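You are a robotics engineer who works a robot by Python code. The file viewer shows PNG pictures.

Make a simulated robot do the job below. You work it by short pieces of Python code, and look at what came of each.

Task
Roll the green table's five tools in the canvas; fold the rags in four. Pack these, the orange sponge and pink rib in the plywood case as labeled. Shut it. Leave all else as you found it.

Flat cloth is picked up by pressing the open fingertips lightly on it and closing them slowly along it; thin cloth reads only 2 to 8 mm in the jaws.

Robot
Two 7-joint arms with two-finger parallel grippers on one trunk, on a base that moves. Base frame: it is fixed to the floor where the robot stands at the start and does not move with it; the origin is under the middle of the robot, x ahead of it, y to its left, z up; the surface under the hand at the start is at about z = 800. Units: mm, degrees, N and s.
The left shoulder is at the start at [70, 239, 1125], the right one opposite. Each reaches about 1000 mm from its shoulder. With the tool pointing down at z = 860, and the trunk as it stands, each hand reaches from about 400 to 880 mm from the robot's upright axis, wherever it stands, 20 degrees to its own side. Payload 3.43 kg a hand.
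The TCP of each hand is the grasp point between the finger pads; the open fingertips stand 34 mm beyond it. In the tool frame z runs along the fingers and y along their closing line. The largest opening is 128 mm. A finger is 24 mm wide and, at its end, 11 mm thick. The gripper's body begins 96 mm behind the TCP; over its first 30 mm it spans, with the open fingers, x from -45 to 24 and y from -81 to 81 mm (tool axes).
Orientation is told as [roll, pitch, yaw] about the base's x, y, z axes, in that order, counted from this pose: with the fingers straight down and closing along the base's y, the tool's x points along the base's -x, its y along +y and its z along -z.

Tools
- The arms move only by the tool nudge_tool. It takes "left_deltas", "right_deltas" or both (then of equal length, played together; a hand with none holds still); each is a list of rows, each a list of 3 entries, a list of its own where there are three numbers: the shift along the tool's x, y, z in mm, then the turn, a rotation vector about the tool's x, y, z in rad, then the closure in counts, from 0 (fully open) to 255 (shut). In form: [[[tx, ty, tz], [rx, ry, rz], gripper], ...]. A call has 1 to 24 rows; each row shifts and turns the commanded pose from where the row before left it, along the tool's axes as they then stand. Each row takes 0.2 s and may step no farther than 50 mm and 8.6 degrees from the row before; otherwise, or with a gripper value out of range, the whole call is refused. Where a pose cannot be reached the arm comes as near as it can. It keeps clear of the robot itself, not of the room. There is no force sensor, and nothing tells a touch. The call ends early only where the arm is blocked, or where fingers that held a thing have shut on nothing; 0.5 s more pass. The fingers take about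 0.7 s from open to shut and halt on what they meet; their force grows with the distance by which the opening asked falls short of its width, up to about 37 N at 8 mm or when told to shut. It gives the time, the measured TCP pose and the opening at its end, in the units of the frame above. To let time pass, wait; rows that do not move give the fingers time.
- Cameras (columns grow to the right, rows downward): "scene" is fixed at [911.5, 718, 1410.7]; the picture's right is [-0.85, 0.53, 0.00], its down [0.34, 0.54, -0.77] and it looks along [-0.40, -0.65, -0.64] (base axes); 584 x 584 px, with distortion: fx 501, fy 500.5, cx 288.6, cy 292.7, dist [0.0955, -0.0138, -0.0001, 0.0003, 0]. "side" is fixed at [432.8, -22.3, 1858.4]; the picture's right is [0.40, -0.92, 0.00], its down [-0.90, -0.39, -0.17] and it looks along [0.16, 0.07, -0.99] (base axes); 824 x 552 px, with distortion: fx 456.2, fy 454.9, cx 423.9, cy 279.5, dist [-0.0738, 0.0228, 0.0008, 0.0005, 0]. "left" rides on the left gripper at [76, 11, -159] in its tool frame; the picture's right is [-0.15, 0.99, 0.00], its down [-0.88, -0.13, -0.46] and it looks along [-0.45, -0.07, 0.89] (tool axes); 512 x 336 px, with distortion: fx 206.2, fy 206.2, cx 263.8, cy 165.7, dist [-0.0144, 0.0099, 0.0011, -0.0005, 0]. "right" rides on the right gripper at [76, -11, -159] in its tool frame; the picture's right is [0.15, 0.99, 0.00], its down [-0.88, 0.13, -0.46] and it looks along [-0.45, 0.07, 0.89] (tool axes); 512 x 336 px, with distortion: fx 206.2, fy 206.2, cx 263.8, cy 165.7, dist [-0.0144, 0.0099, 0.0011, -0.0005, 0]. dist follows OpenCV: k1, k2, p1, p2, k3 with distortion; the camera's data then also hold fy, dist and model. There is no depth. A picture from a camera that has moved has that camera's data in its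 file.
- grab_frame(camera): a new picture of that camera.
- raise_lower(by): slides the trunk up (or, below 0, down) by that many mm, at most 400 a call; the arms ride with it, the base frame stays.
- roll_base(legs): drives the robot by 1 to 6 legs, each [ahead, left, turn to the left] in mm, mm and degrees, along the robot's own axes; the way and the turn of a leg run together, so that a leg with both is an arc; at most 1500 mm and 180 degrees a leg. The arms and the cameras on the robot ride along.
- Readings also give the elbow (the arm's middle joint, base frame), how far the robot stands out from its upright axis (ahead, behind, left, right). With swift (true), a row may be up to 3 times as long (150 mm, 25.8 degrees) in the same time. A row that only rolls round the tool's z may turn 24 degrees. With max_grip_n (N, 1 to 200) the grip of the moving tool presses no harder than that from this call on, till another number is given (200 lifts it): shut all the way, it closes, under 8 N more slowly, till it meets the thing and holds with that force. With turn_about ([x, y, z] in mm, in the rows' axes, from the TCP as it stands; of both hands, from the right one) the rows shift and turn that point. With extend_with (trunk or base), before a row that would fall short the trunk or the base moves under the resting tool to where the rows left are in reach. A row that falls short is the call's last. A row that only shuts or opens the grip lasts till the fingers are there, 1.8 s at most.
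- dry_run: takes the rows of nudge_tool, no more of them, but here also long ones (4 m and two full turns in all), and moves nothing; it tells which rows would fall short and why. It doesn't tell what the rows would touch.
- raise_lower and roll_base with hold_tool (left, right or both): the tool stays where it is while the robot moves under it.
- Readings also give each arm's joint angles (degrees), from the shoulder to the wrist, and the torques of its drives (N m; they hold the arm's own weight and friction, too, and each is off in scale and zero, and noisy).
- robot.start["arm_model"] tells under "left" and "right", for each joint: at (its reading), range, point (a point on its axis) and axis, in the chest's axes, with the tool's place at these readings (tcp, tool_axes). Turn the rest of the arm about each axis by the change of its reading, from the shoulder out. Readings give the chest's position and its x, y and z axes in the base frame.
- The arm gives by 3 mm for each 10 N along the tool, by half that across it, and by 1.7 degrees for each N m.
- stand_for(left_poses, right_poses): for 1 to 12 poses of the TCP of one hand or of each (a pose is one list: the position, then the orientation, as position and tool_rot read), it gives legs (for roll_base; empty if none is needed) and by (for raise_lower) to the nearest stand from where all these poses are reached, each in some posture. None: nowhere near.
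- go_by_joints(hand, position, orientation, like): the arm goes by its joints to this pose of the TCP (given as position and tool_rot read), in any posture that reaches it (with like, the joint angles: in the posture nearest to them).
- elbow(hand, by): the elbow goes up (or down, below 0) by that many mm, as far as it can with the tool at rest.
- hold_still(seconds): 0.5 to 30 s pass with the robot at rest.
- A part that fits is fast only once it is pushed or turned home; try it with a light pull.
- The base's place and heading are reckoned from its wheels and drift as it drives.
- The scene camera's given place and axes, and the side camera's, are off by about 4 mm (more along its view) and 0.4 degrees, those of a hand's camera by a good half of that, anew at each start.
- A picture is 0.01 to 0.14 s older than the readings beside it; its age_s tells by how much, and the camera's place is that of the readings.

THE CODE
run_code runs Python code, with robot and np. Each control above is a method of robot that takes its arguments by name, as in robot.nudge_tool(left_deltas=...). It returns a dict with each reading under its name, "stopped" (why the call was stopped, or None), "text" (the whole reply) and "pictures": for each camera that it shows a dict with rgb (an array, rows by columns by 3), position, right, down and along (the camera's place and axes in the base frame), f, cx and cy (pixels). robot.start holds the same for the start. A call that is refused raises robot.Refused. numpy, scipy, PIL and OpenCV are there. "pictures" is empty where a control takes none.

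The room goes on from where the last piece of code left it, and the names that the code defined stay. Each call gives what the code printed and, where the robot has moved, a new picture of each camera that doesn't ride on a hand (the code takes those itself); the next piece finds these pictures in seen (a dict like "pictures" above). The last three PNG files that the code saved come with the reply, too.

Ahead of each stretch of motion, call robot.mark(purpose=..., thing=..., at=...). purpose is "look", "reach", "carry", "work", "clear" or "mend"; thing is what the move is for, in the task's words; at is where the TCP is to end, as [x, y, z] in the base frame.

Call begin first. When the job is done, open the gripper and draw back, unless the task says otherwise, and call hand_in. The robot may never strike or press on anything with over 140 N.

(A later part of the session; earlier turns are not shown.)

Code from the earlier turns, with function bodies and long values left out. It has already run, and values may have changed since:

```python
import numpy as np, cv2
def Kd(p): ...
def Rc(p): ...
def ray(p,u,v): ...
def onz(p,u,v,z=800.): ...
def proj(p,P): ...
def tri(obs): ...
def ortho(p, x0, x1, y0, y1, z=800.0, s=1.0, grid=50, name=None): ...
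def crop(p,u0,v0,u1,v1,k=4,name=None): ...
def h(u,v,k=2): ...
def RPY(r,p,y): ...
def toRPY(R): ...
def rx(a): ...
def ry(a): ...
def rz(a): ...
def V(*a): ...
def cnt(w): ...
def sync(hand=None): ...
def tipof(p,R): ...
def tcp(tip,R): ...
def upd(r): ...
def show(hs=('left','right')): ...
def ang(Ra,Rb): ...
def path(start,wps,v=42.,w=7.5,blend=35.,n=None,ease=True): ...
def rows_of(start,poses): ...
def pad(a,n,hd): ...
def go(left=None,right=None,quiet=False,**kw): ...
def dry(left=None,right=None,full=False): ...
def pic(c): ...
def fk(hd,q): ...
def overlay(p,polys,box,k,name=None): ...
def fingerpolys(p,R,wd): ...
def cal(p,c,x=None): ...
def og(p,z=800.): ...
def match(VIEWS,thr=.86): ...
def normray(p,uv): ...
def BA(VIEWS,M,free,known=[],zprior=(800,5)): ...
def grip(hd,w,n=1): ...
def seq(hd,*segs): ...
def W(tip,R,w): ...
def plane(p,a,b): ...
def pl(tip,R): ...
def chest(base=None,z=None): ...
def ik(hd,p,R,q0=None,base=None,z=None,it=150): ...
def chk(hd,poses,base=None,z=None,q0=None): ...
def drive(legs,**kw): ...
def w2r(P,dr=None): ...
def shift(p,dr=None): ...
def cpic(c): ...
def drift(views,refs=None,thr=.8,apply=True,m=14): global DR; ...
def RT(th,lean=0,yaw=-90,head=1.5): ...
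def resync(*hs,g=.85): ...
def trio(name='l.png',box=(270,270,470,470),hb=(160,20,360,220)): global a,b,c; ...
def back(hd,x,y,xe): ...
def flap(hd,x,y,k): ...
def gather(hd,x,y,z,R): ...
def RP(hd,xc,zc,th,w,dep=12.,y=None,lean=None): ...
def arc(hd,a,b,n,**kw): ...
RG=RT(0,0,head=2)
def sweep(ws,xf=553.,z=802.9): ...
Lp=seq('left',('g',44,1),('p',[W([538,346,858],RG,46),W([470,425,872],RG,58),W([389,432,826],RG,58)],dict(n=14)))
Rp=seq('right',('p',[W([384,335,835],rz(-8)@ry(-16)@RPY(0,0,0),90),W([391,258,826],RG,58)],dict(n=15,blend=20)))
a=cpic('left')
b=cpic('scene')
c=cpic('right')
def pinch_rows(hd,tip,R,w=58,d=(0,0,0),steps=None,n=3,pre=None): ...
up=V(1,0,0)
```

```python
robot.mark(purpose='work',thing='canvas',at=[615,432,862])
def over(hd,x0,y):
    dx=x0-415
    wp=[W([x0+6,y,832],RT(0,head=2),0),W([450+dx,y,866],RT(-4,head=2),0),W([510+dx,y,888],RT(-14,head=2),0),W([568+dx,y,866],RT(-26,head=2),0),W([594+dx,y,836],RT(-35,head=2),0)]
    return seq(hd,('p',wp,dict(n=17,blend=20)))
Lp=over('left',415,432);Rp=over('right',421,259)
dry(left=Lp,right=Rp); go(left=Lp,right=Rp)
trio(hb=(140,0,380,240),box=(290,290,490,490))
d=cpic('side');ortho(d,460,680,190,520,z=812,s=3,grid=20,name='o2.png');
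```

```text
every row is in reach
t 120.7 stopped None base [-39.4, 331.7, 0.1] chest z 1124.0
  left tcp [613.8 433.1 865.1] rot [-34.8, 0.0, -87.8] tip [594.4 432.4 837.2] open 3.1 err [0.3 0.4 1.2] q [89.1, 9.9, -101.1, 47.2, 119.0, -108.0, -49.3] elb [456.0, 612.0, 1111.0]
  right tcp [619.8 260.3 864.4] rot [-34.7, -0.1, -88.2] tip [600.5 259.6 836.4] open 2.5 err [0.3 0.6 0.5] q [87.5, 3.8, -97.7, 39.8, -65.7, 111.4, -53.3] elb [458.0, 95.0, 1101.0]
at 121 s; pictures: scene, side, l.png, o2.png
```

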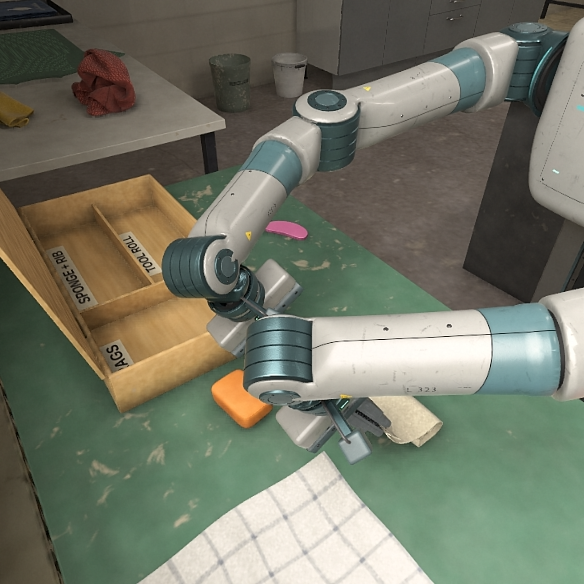

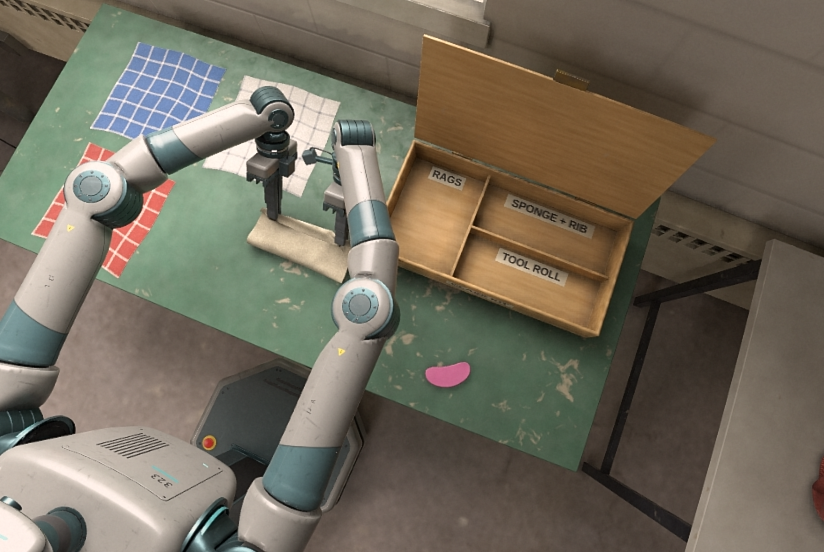

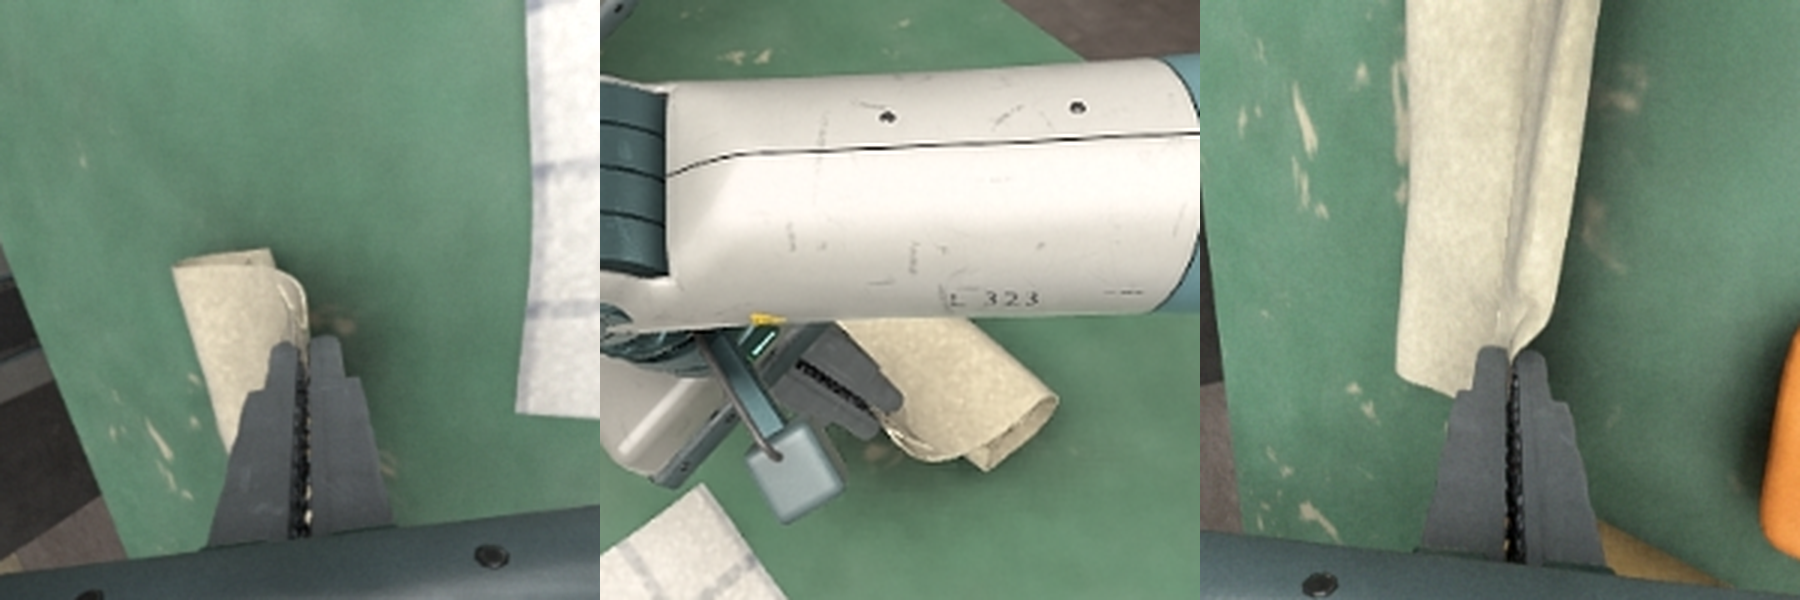

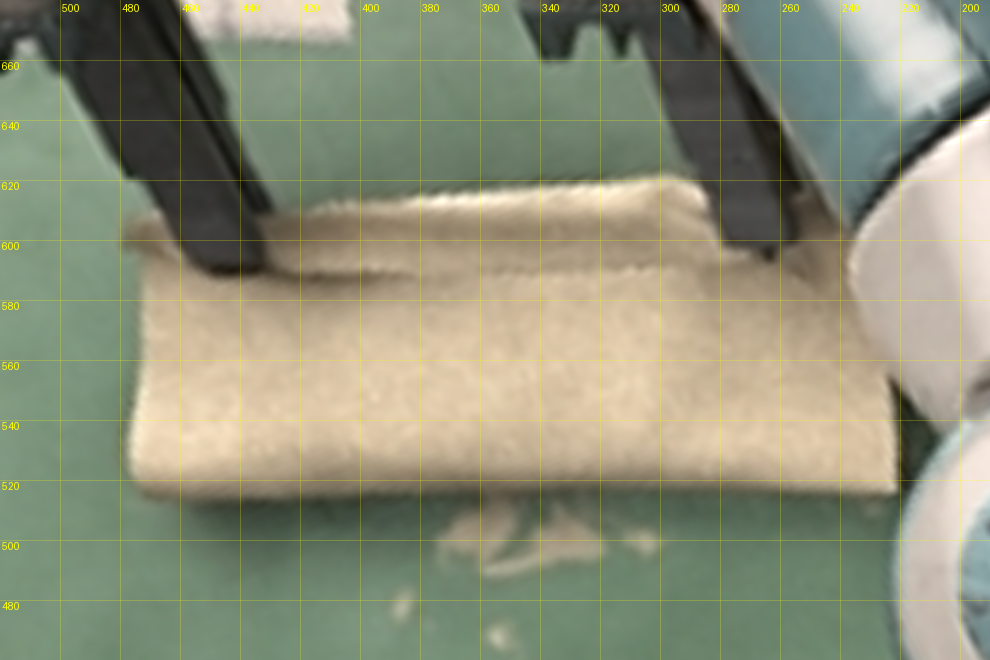

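```python
resync()
robot.mark(purpose='clear',thing='canvas',at=[550,400,905])
def rel(hd,x,y,y2,lean):
    return seq(hd,('p',[W([x+5,y,824],RT(-31,head=2),0)],dict(n=2)),('g',0,1),('g',16,1),('p',[W([x+36,y,826],RT(-22,head=2),20),W([x+34,y,862],RT(-16,head=2),40),W([552,y2,868],RT(0,lean,head=2),84)],dict(n=15,blend=15)))
Lp=rel('left',594,432,402,-10);Rp=rel('right',600,259,283,15)
dry(left=Lp,right=Rp); go(left=Lp,right=Rp)
trio(hb=(140,0,380,240),box=(270,290,470,490))
d=cpic('side');ortho(a,460,680,250,520,z=808,s=3,grid=20,name='o.png');ortho(c,460,680,190,460,z=808,s=3,grid=20,name='o2.png');
```

```text
every row is in reach
t 125.4 stopped None base [-39.4, 331.7, 0.1] chest z 1125.1
  left tcp [550.9 408.  901. ] rot [0.1, -9.9, -88.3] tip [551.1 402.2 867.5] open 85.0 err [-0.9  0.1 -0.5] q [99.4, 30.1, -101.5, 103.6, 98.9, -71.9, -16.6] elb [411.0, 756.0, 1182.0]
  right tcp [552.2 273.9 901.8] rot [-0.5, 15.0, -87.8] tip [551.6 282.7 869. ] open 82.4 err [-0.1 -0.3  1. ] q [93.7, 30.2, -94.1, 102.2, -81.8, 73.2, -21.3] elb [416.0, -97.0, 1148.0]
at 125 s; pictures: scene, side, l.png, o.png, o2.png
```

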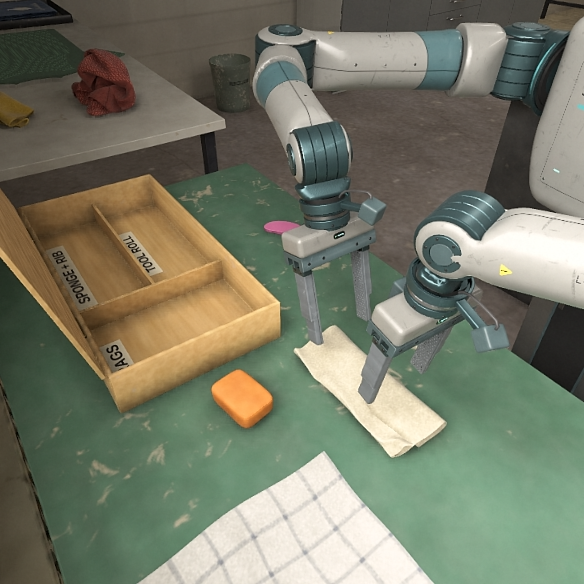

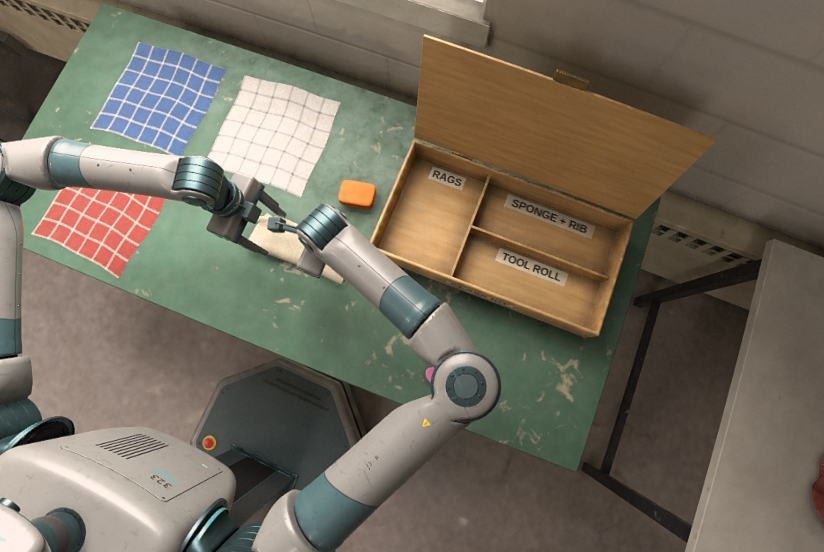

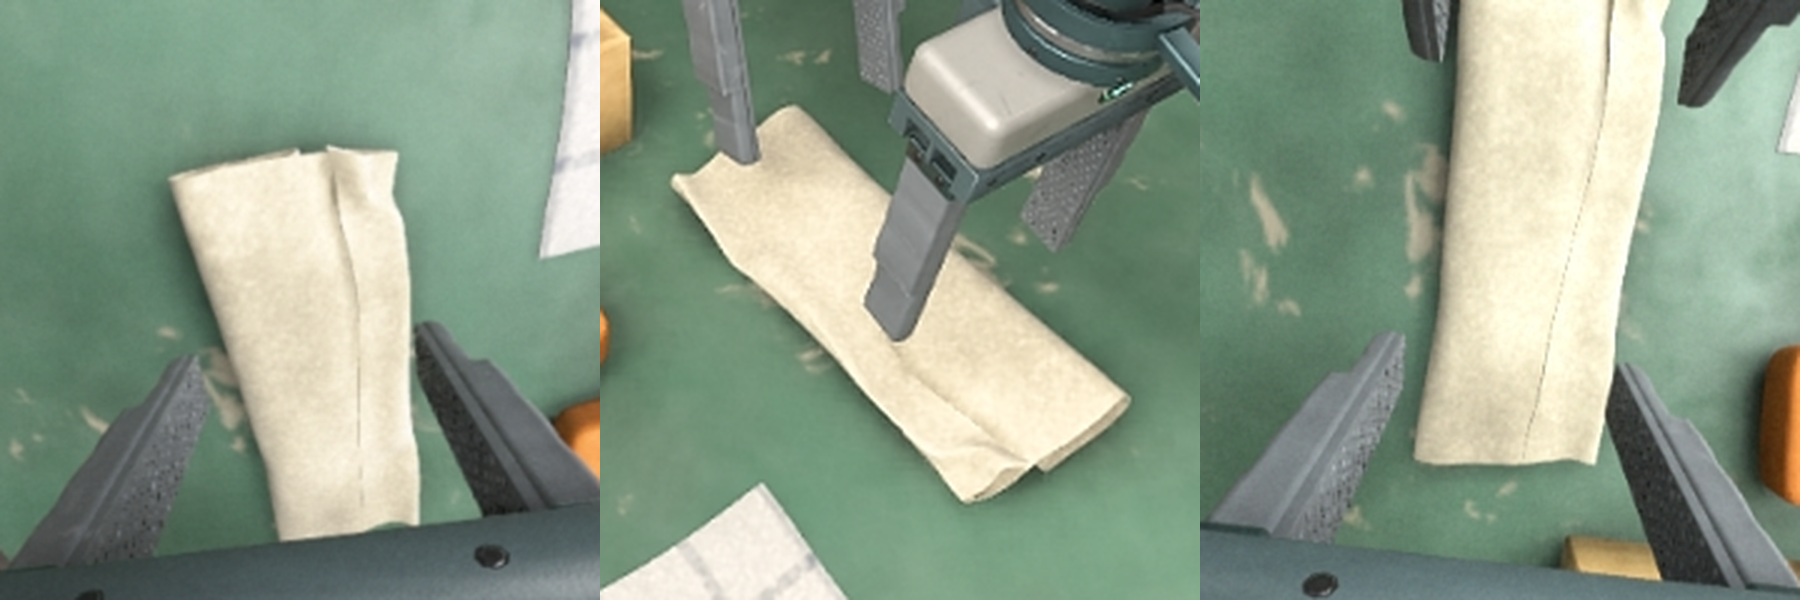

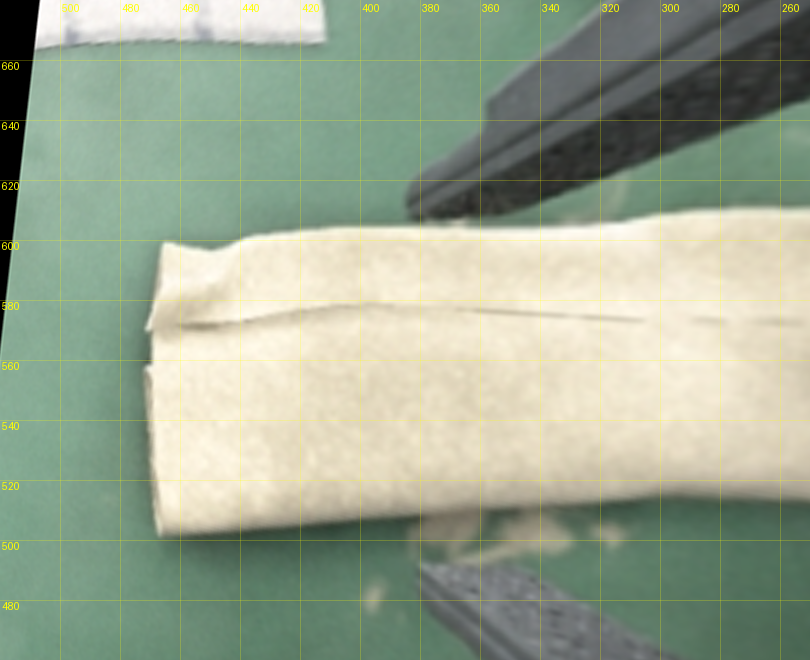

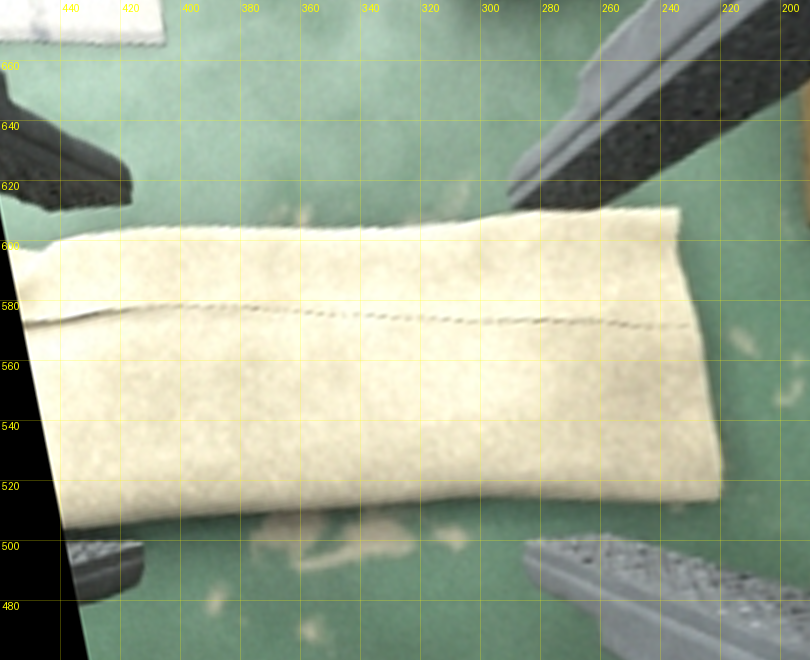

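```python
resync()
HD=2.5
robot.mark(purpose='reach',thing='canvas',at=[545,398,838])
def grab(hd,y,lean,dx,zc):
    R=RT(0,lean,head=HD); w=104
    o=seq(hd,('p',[W([556+dx-w/2,y,838+zc],R,w),W([558+dx-w/2,y,822+zc],R,w),W([574+dx-w/2,y,812+zc],R,w),W([596+dx-w/2,y,804.5+zc],R,w)],dict(n=10,blend=6)))
    return o
Lp=grab('left',394,-10,0,2.1);Rp=grab('right',296,15,2,3.1)
dry(left=Lp,right=Rp); go(left=Lp,right=Rp)
trio(hb=(120,0,400,280),box=(270,290,470,490))
```

```text
every row is in reach
t 127.8 stopped None base [-39.4, 331.7, 0.1] chest z 1124.4
  left tcp [543.8 400.3 840.5] rot [-0.2, -9.9, -87.7] tip [543.9 394.5 807. ] open 104.2 err [0.1 0.4 0.4] q [94.8, 28.9, -104.3, 104.1, 93.5, -67.6, -13.9] elb [418.0, 749.0, 1149.0]
  right tcp [546.  286.9 840.5] rot [0.0, 15.0, -87.8] tip [545.7 295.7 807.7] open 103.5 err [-0.4 -0.3  0.1] q [88.6, 28.7, -96.3, 102.6, -88.1, 69.1, -19.2] elb [421.0, -87.0, 1112.0]
at 128 s; pictures: scene, side, l.png
```

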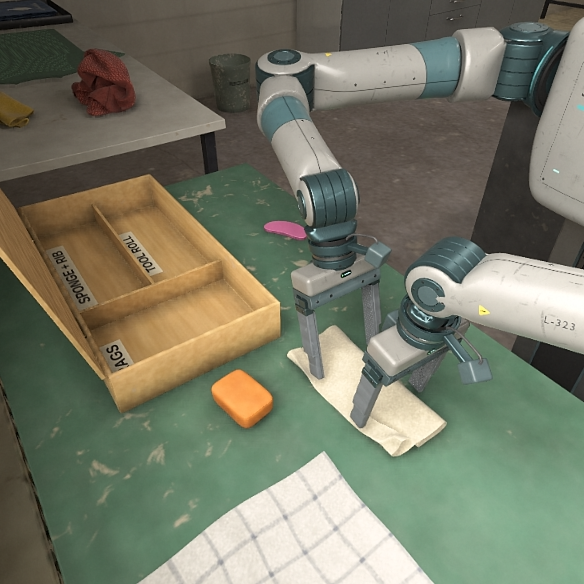

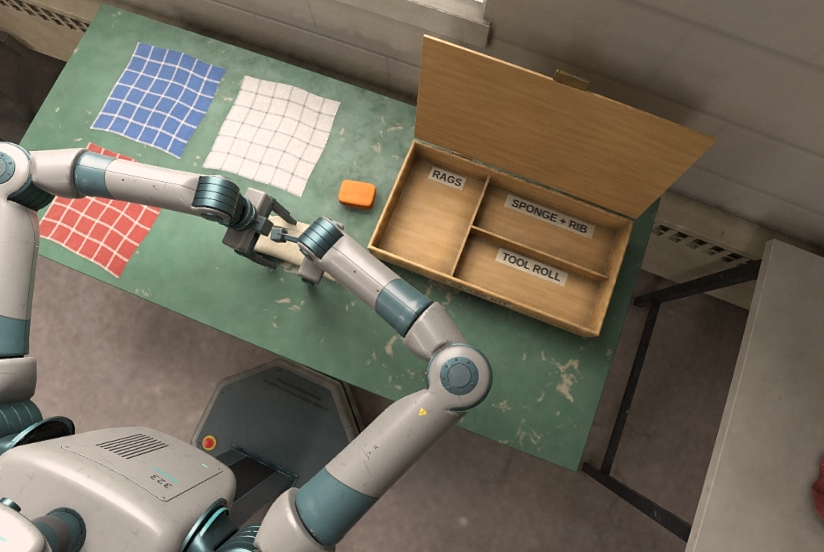

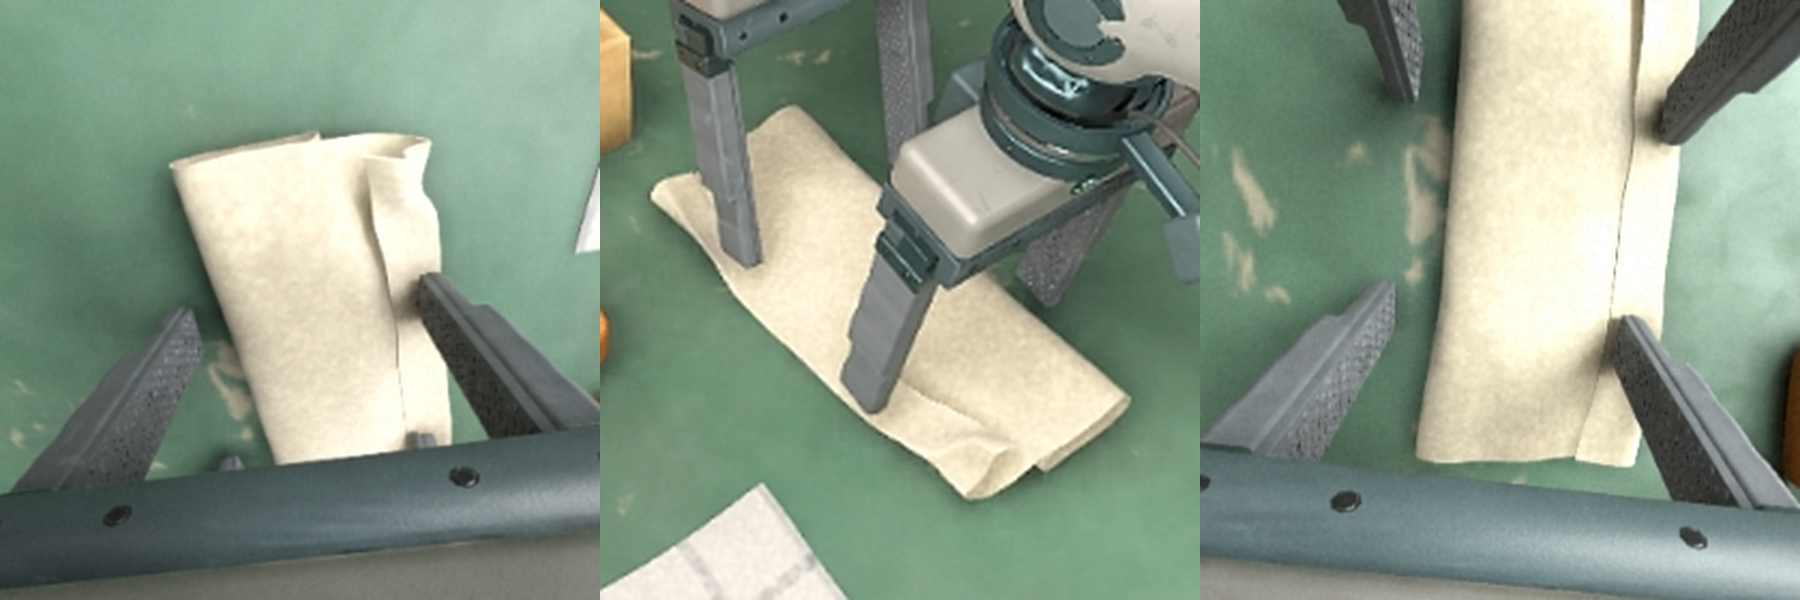

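```python
def unhem(hd,y,lean,dx,zc):
    R=RT(0,lean,head=HD)
    o=[W([xf+dx-w/2,y,803.8+zc],R,w) for xf,w in((602,110),(610,116),(618,122),(626,128),(630,128))]
    o+=path(o[-1],[W([630+dx-64,y,820],R,128),W([592+dx-46,y,822],R,94)],n=6,blend=8)
    return o
go(left=unhem('left',394,-10,0,2.1),right=unhem('right',296,15,4,3.1))
trio(hb=(120,0,400,280),box=(260,290,460,490))
```

```text
t 130.7 stopped None base [-39.4, 331.7, 0.1] chest z 1123.3
  left tcp [545.7 400.2 855.6] rot [-0.1, -10.1, -87.4] tip [545.9 394.2 822.1] open 94.1 err [-0.   0.3  0.1] q [96.2, 29.0, -103.8, 104.1, 95.1, -68.4, -14.0] elb [417.0, 750.0, 1158.0]
  right tcp [550.1 286.6 854.7] rot [0.2, 14.8, -87.2] tip [549.8 295.3 821.8] open 93.4 err [-0.3 -0.6 -0.1] q [89.6, 28.6, -95.3, 102.1, -86.9, 70.6, -20.2] elb [421.0, -86.0, 1118.0]
at 131 s; pictures: scene, side, l.png
```

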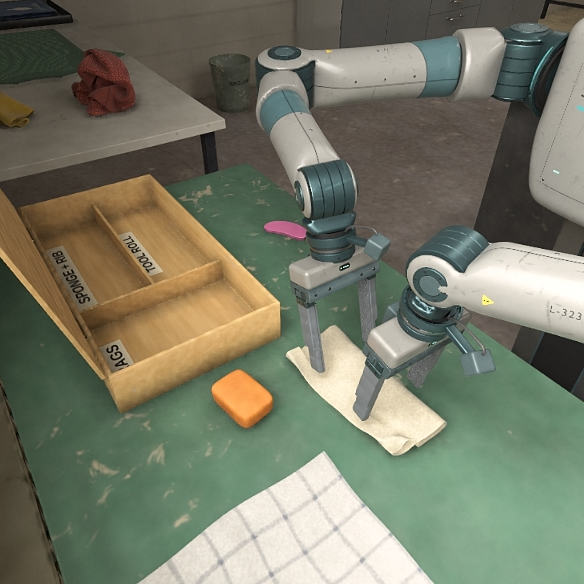

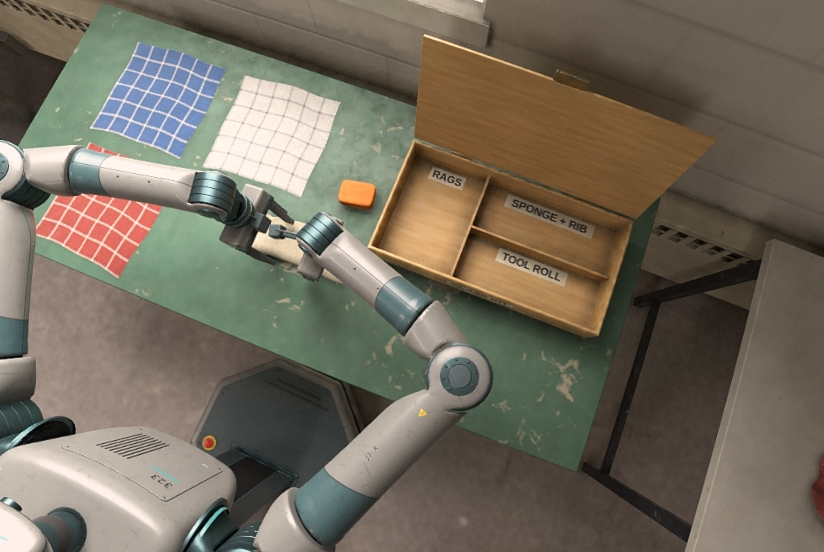

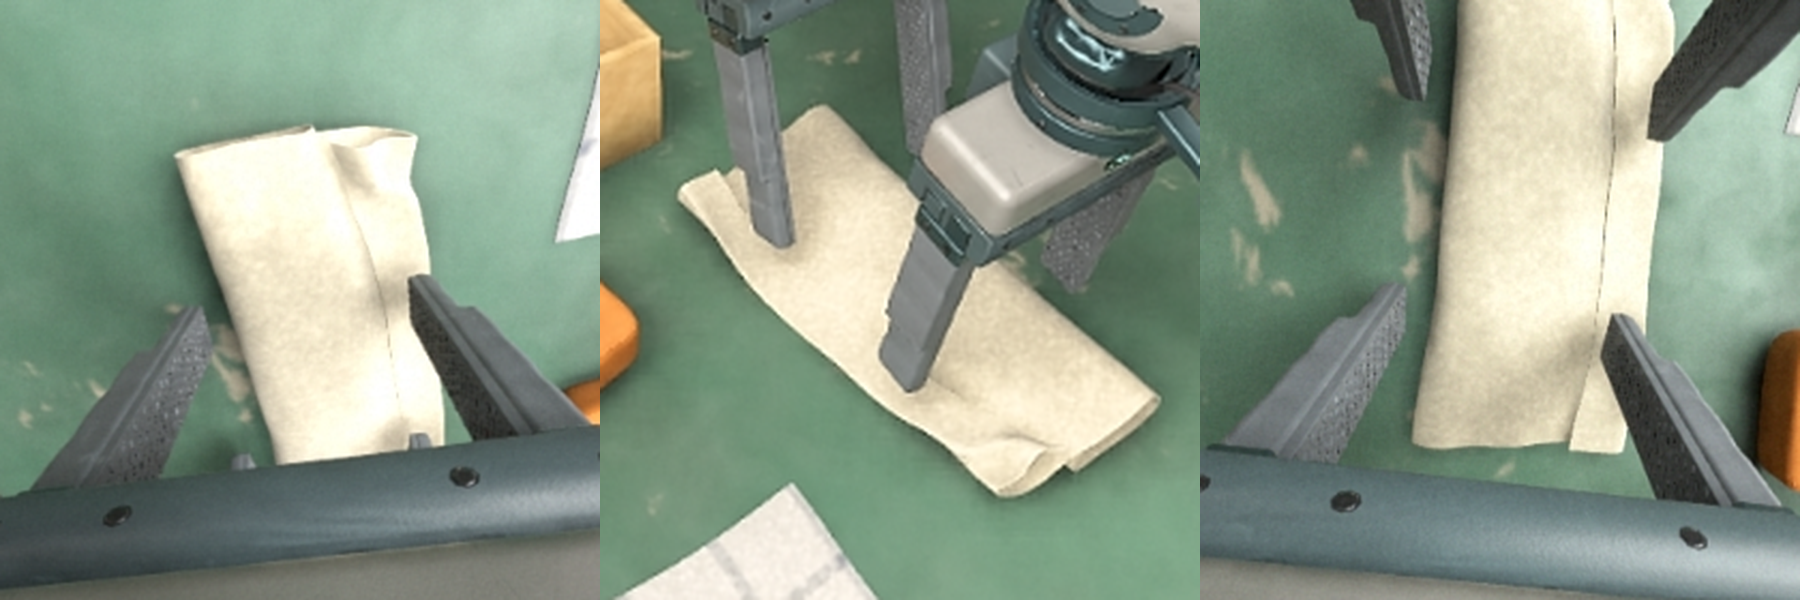

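```python
resync()
def closeon(hd,x,y,z,R,w0,w1=24,step=7,n=3,final=0):
    o=seq(hd,('p',[W([x,y,z],R,w0)],dict(n=n)),('g',w0,1))
    o+=[W([x,y,z],R,w) for w in np.arange(w0-step,w1-1,-step)]
    return o+([W([x,y,z],R,final)] if final is not None else [])
robot.mark(purpose='reach',thing='canvas',at=[540,400,839])
Lp=closeon('left',540.5,394,805.2,RT(0,-10,head=HD),78,w1=36,final=30);Rp=closeon('right',545,296,806.2,RT(0,15,head=HD),78,w1=36,final=30)
go(left=Lp,right=Rp,max_grip_n=14)
trio(hb=(140,0,380,240),box=(290,290,470,470))
```

```text
t 140.8 stopped None base [-39.4, 331.7, 0.1] chest z 1124.8
  left tcp [540.  400.5 839.3] rot [-0.1, -10.0, -87.5] tip [540.2 394.6 805.8] open 30.2 err [-0.2  0.6  0.6] q [94.6, 29.1, -104.4, 104.9, 93.0, -67.4, -13.1] elb [418.0, 750.0, 1149.0]
  right tcp [545.5 287.6 838.9] rot [-0.1, 15.1, -87.6] tip [545.1 296.4 806.1] open 29.0 err [ 0.1  0.4 -0.1] q [88.5, 28.6, -96.6, 102.4, -87.9, 68.9, -19.5] elb [421.0, -86.0, 1111.0]
at 141 s; pictures: scene, side, l.png
```

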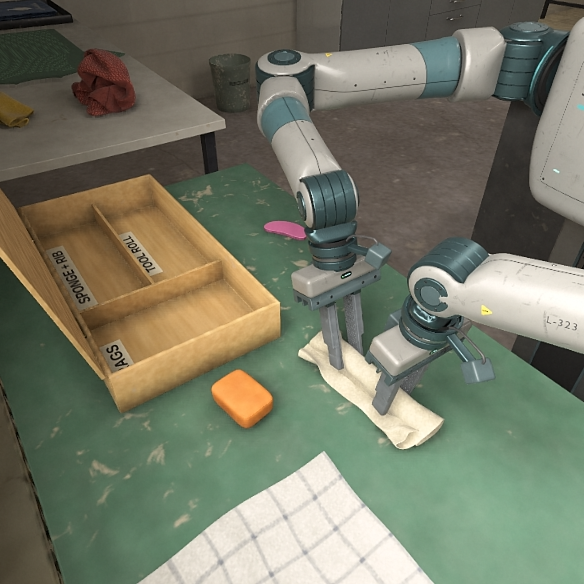

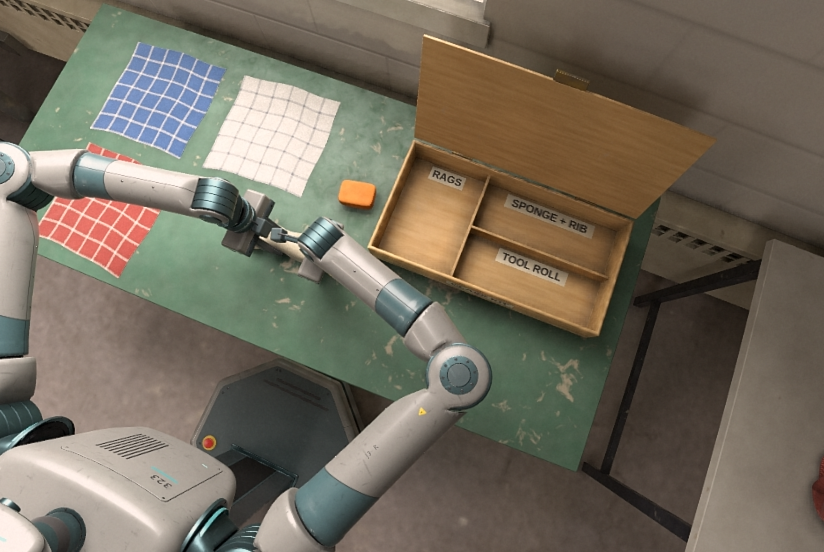

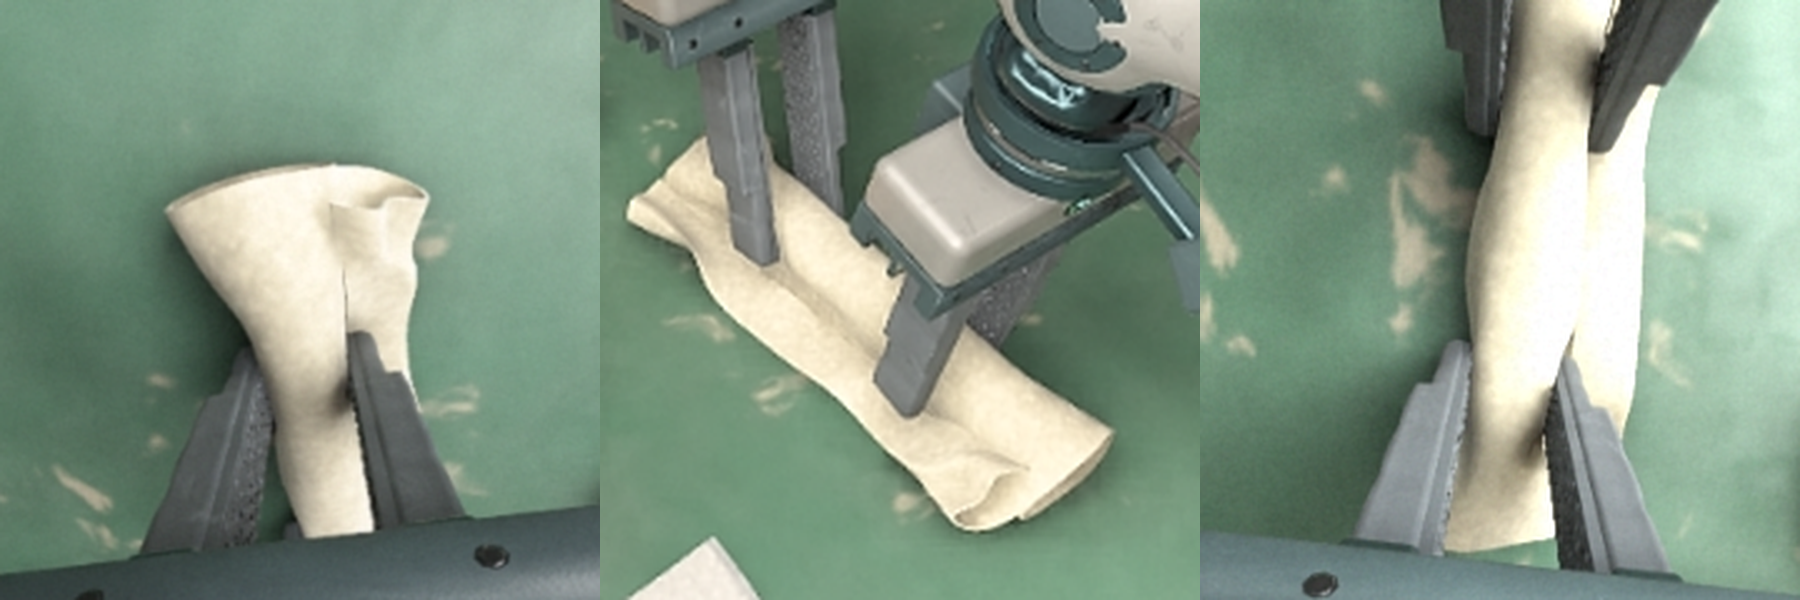

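```python
RLl=RT(0,-10,head=HD);RRl=RT(0,15,head=HD)
robot.mark(purpose='work',thing='canvas',at=[525,400,895])
Lp=seq('left',('g',0,1),('p',[W([528,394,860],RLl,0)],dict(n=6)))
Rp=seq('right',('g',0,1),('p',[W([532.5,296,861],RRl,0)],dict(n=6)))
go(left=Lp,right=Rp)
trio(hb=(140,0,380,240),box=(300,260,490,450))
```

```text
t 143.3 stopped None base [-39.4, 331.7, 0.1] chest z 1125.2
  left tcp [527.3 399.5 893.8] rot [0.2, -9.9, -87.6] tip [527.7 393.7 860.3] open 29.0 err [-0.4 -0.4  0.3] q [99.4, 30.0, -102.2, 108.1, 97.1, -70.6, -11.3] elb [411.0, 756.0, 1182.0]
  right tcp [532.7 286.8 893.6] rot [0.0, 15.0, -87.5] tip [532.3 295.6 860.8] open 26.8 err [-0.2 -0.4 -0.2] q [92.7, 29.6, -93.9, 105.8, -84.3, 72.5, -17.1] elb [418.0, -93.0, 1142.0]
at 143 s; pictures: scene, side, l.png
```

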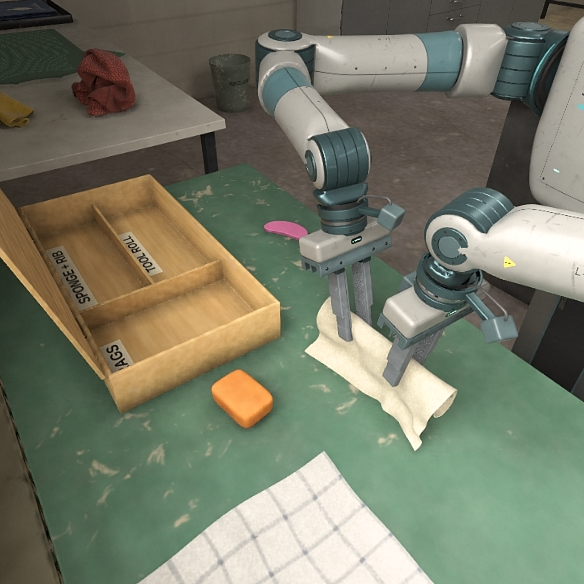

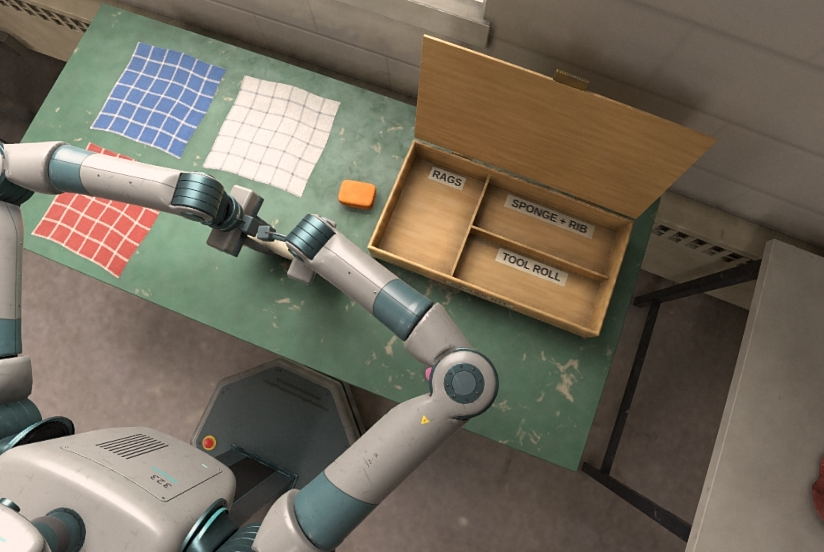

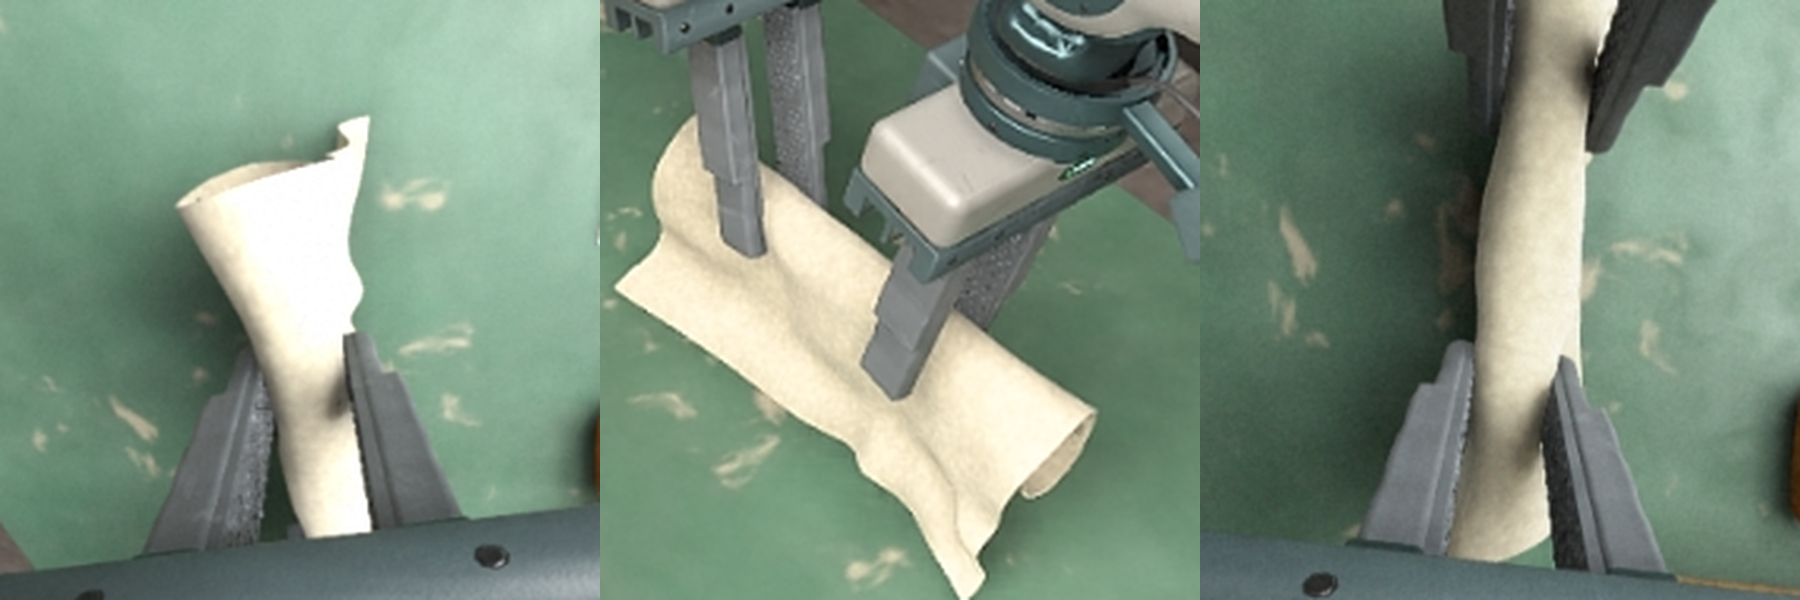

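```python
resync()
robot.mark(purpose='work',thing='canvas',at=[530,400,846])
def tuck(hd,dx,y,lean,dz):
    f=lambda x,z,th:W([x+dx,y,z+dz],RT(th,lean,head=HD),0)
    return seq(hd,('p',[f(510,876,0),f(476,876,0),f(488,856,2),f(515,834,10),f(541,815,20)],dict(n=17,blend=12)))
Lp=tuck('left',0,394,-10,0);Rp=tuck('right',4.3,296,15,.8)
dry(left=Lp,right=Rp); go(left=Lp,right=Rp)
trio(hb=(140,0,380,240),box=(300,280,490,470))
```

```text
every row is in reach
t 147.3 stopped None base [-39.4, 331.7, 0.1] chest z 1123.7
  left tcp [529.  400.1 847.4] rot [20.3, -9.6, -91.0] tip [540.7 394.6 816. ] open 21.2 err [-0.3  0.7  0.9] q [96.5, 30.9, -107.7, 121.4, 65.0, -66.6, 8.1] elb [411.0, 763.0, 1157.0]
  right tcp [534.6 287.4 848.1] rot [20.7, 14.3, -82.4] tip [545.5 296.8 817.3] open 20.2 err [0.1 0.7 1.4] q [89.9, 31.9, -100.0, 119.4, -115.1, 65.1, -1.3] elb [410.0, -109.1, 1117.9]
at 148 s; pictures: scene, side, l.png
```

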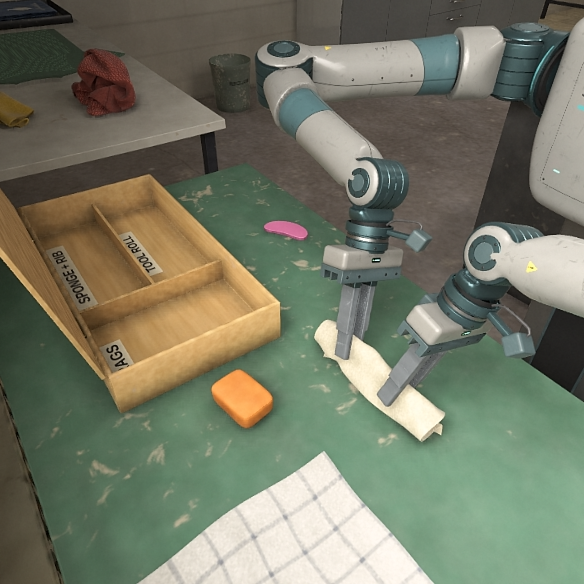

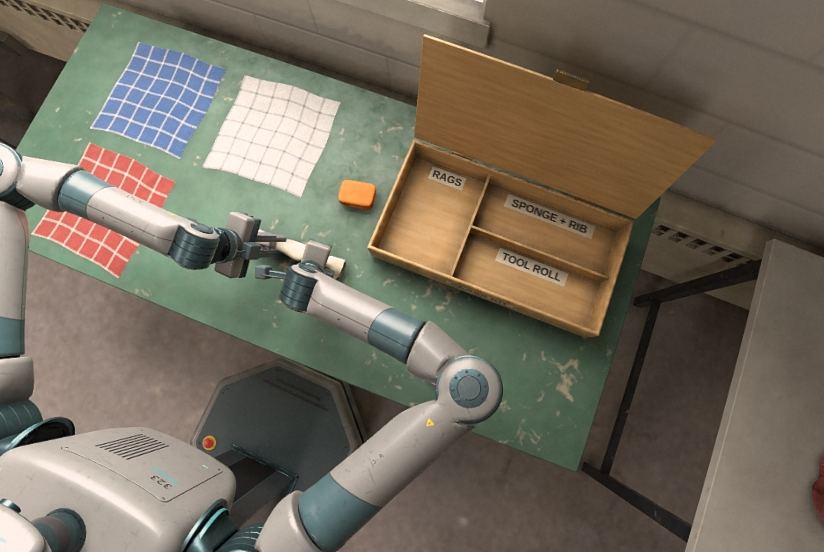

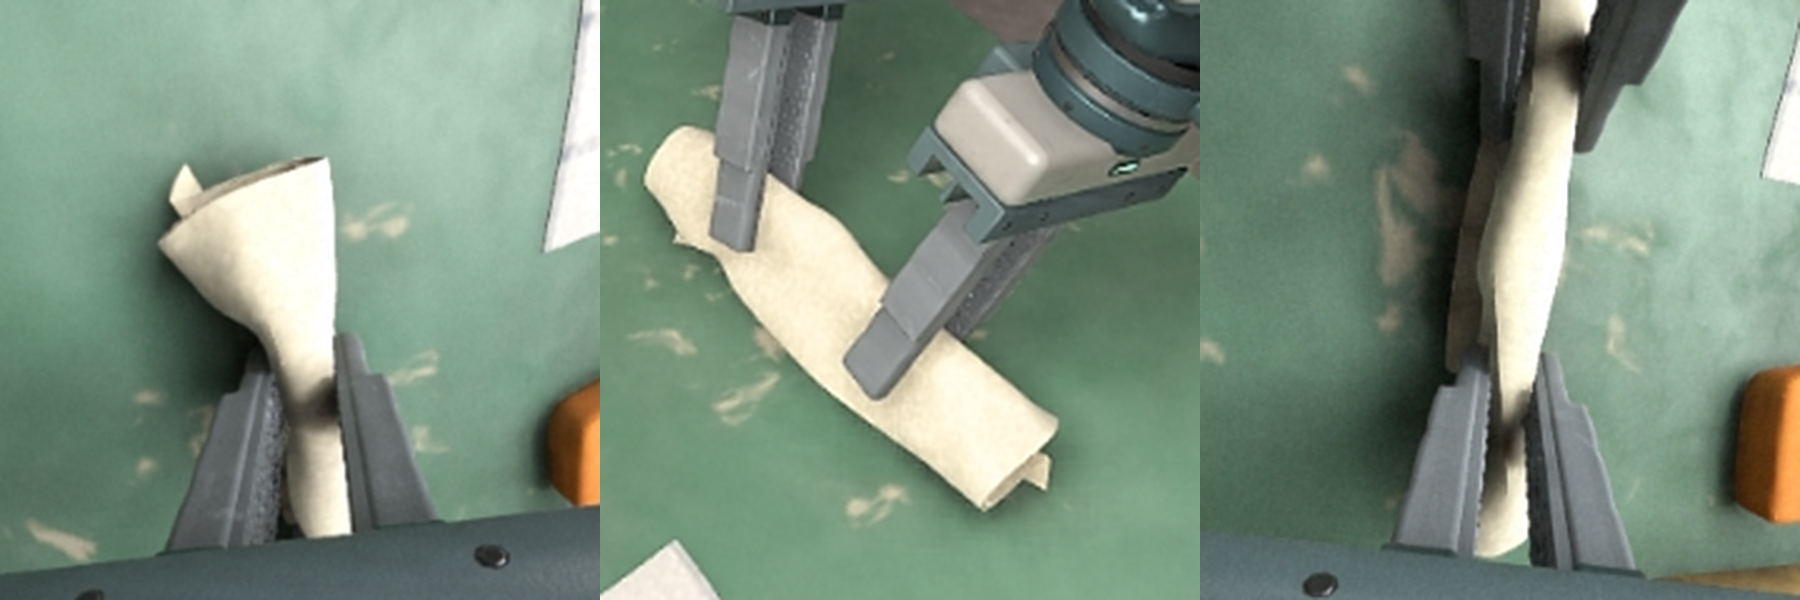

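```python
robot.mark(purpose='clear',thing='canvas',at=[600,450,945])
def letgo(hd,dx,y,lean,dz,end):
    f=lambda x,z,th,w:W([x+dx,y,z+dz],RT(th,lean,head=HD),w)
    o=[f(539,817,20,28),f(536,819,20,38),f(533,821,20,48),f(530,824,19,58),f(528,827,18,66)]
    return o+path(o[-1],[f(522,872,12,70),end],n=11,blend=25)
Lp=letgo('left',0,394,-10,0,W([640,330,915],RT(0,0,head=4),58));Rp=letgo('right',4.3,296,15,.8,W([655,95,925],RT(0,0,head=4),58))
dry(left=Lp,right=Rp); go(left=Lp,right=Rp)
a=cpic('left'); b=cpic('scene'); c=cpic('right'); d=cpic('side')
crop(b,300,290,490,470,5,'s.png');crop(a,0,0,300,260,4,'l.png');ortho(d,440,640,190,520,z=812,s=3,grid=20,name='o.png');
```

```text
every row is in reach
t 152.8 stopped None base [-39.4, 331.7, 0.1] chest z 1125.5
  left tcp [641.1 330.2 948.7] rot [0.0, 0.0, -86.0] tip [641.1 330.2 914.7] open 59.2 err [ 1.1  0.2 -0.3] q [102.6, 9.9, -101.8, 73.6, 104.4, -84.3, -24.4] elb [448.0, 612.0, 1212.0]
  right tcp [655.1  95.  958.6] rot [0.1, 0.5, -85.9] tip [655.1  95.3 924.6] open 59.8 err [ 0.1  0.  -0.4] q [101.0, 34.8, -97.4, 81.8, -80.9, 89.7, -47.6] elb [394.0, -128.0, 1192.0]
at 153 s; pictures: scene, side, s.png, l.png, o.png
```

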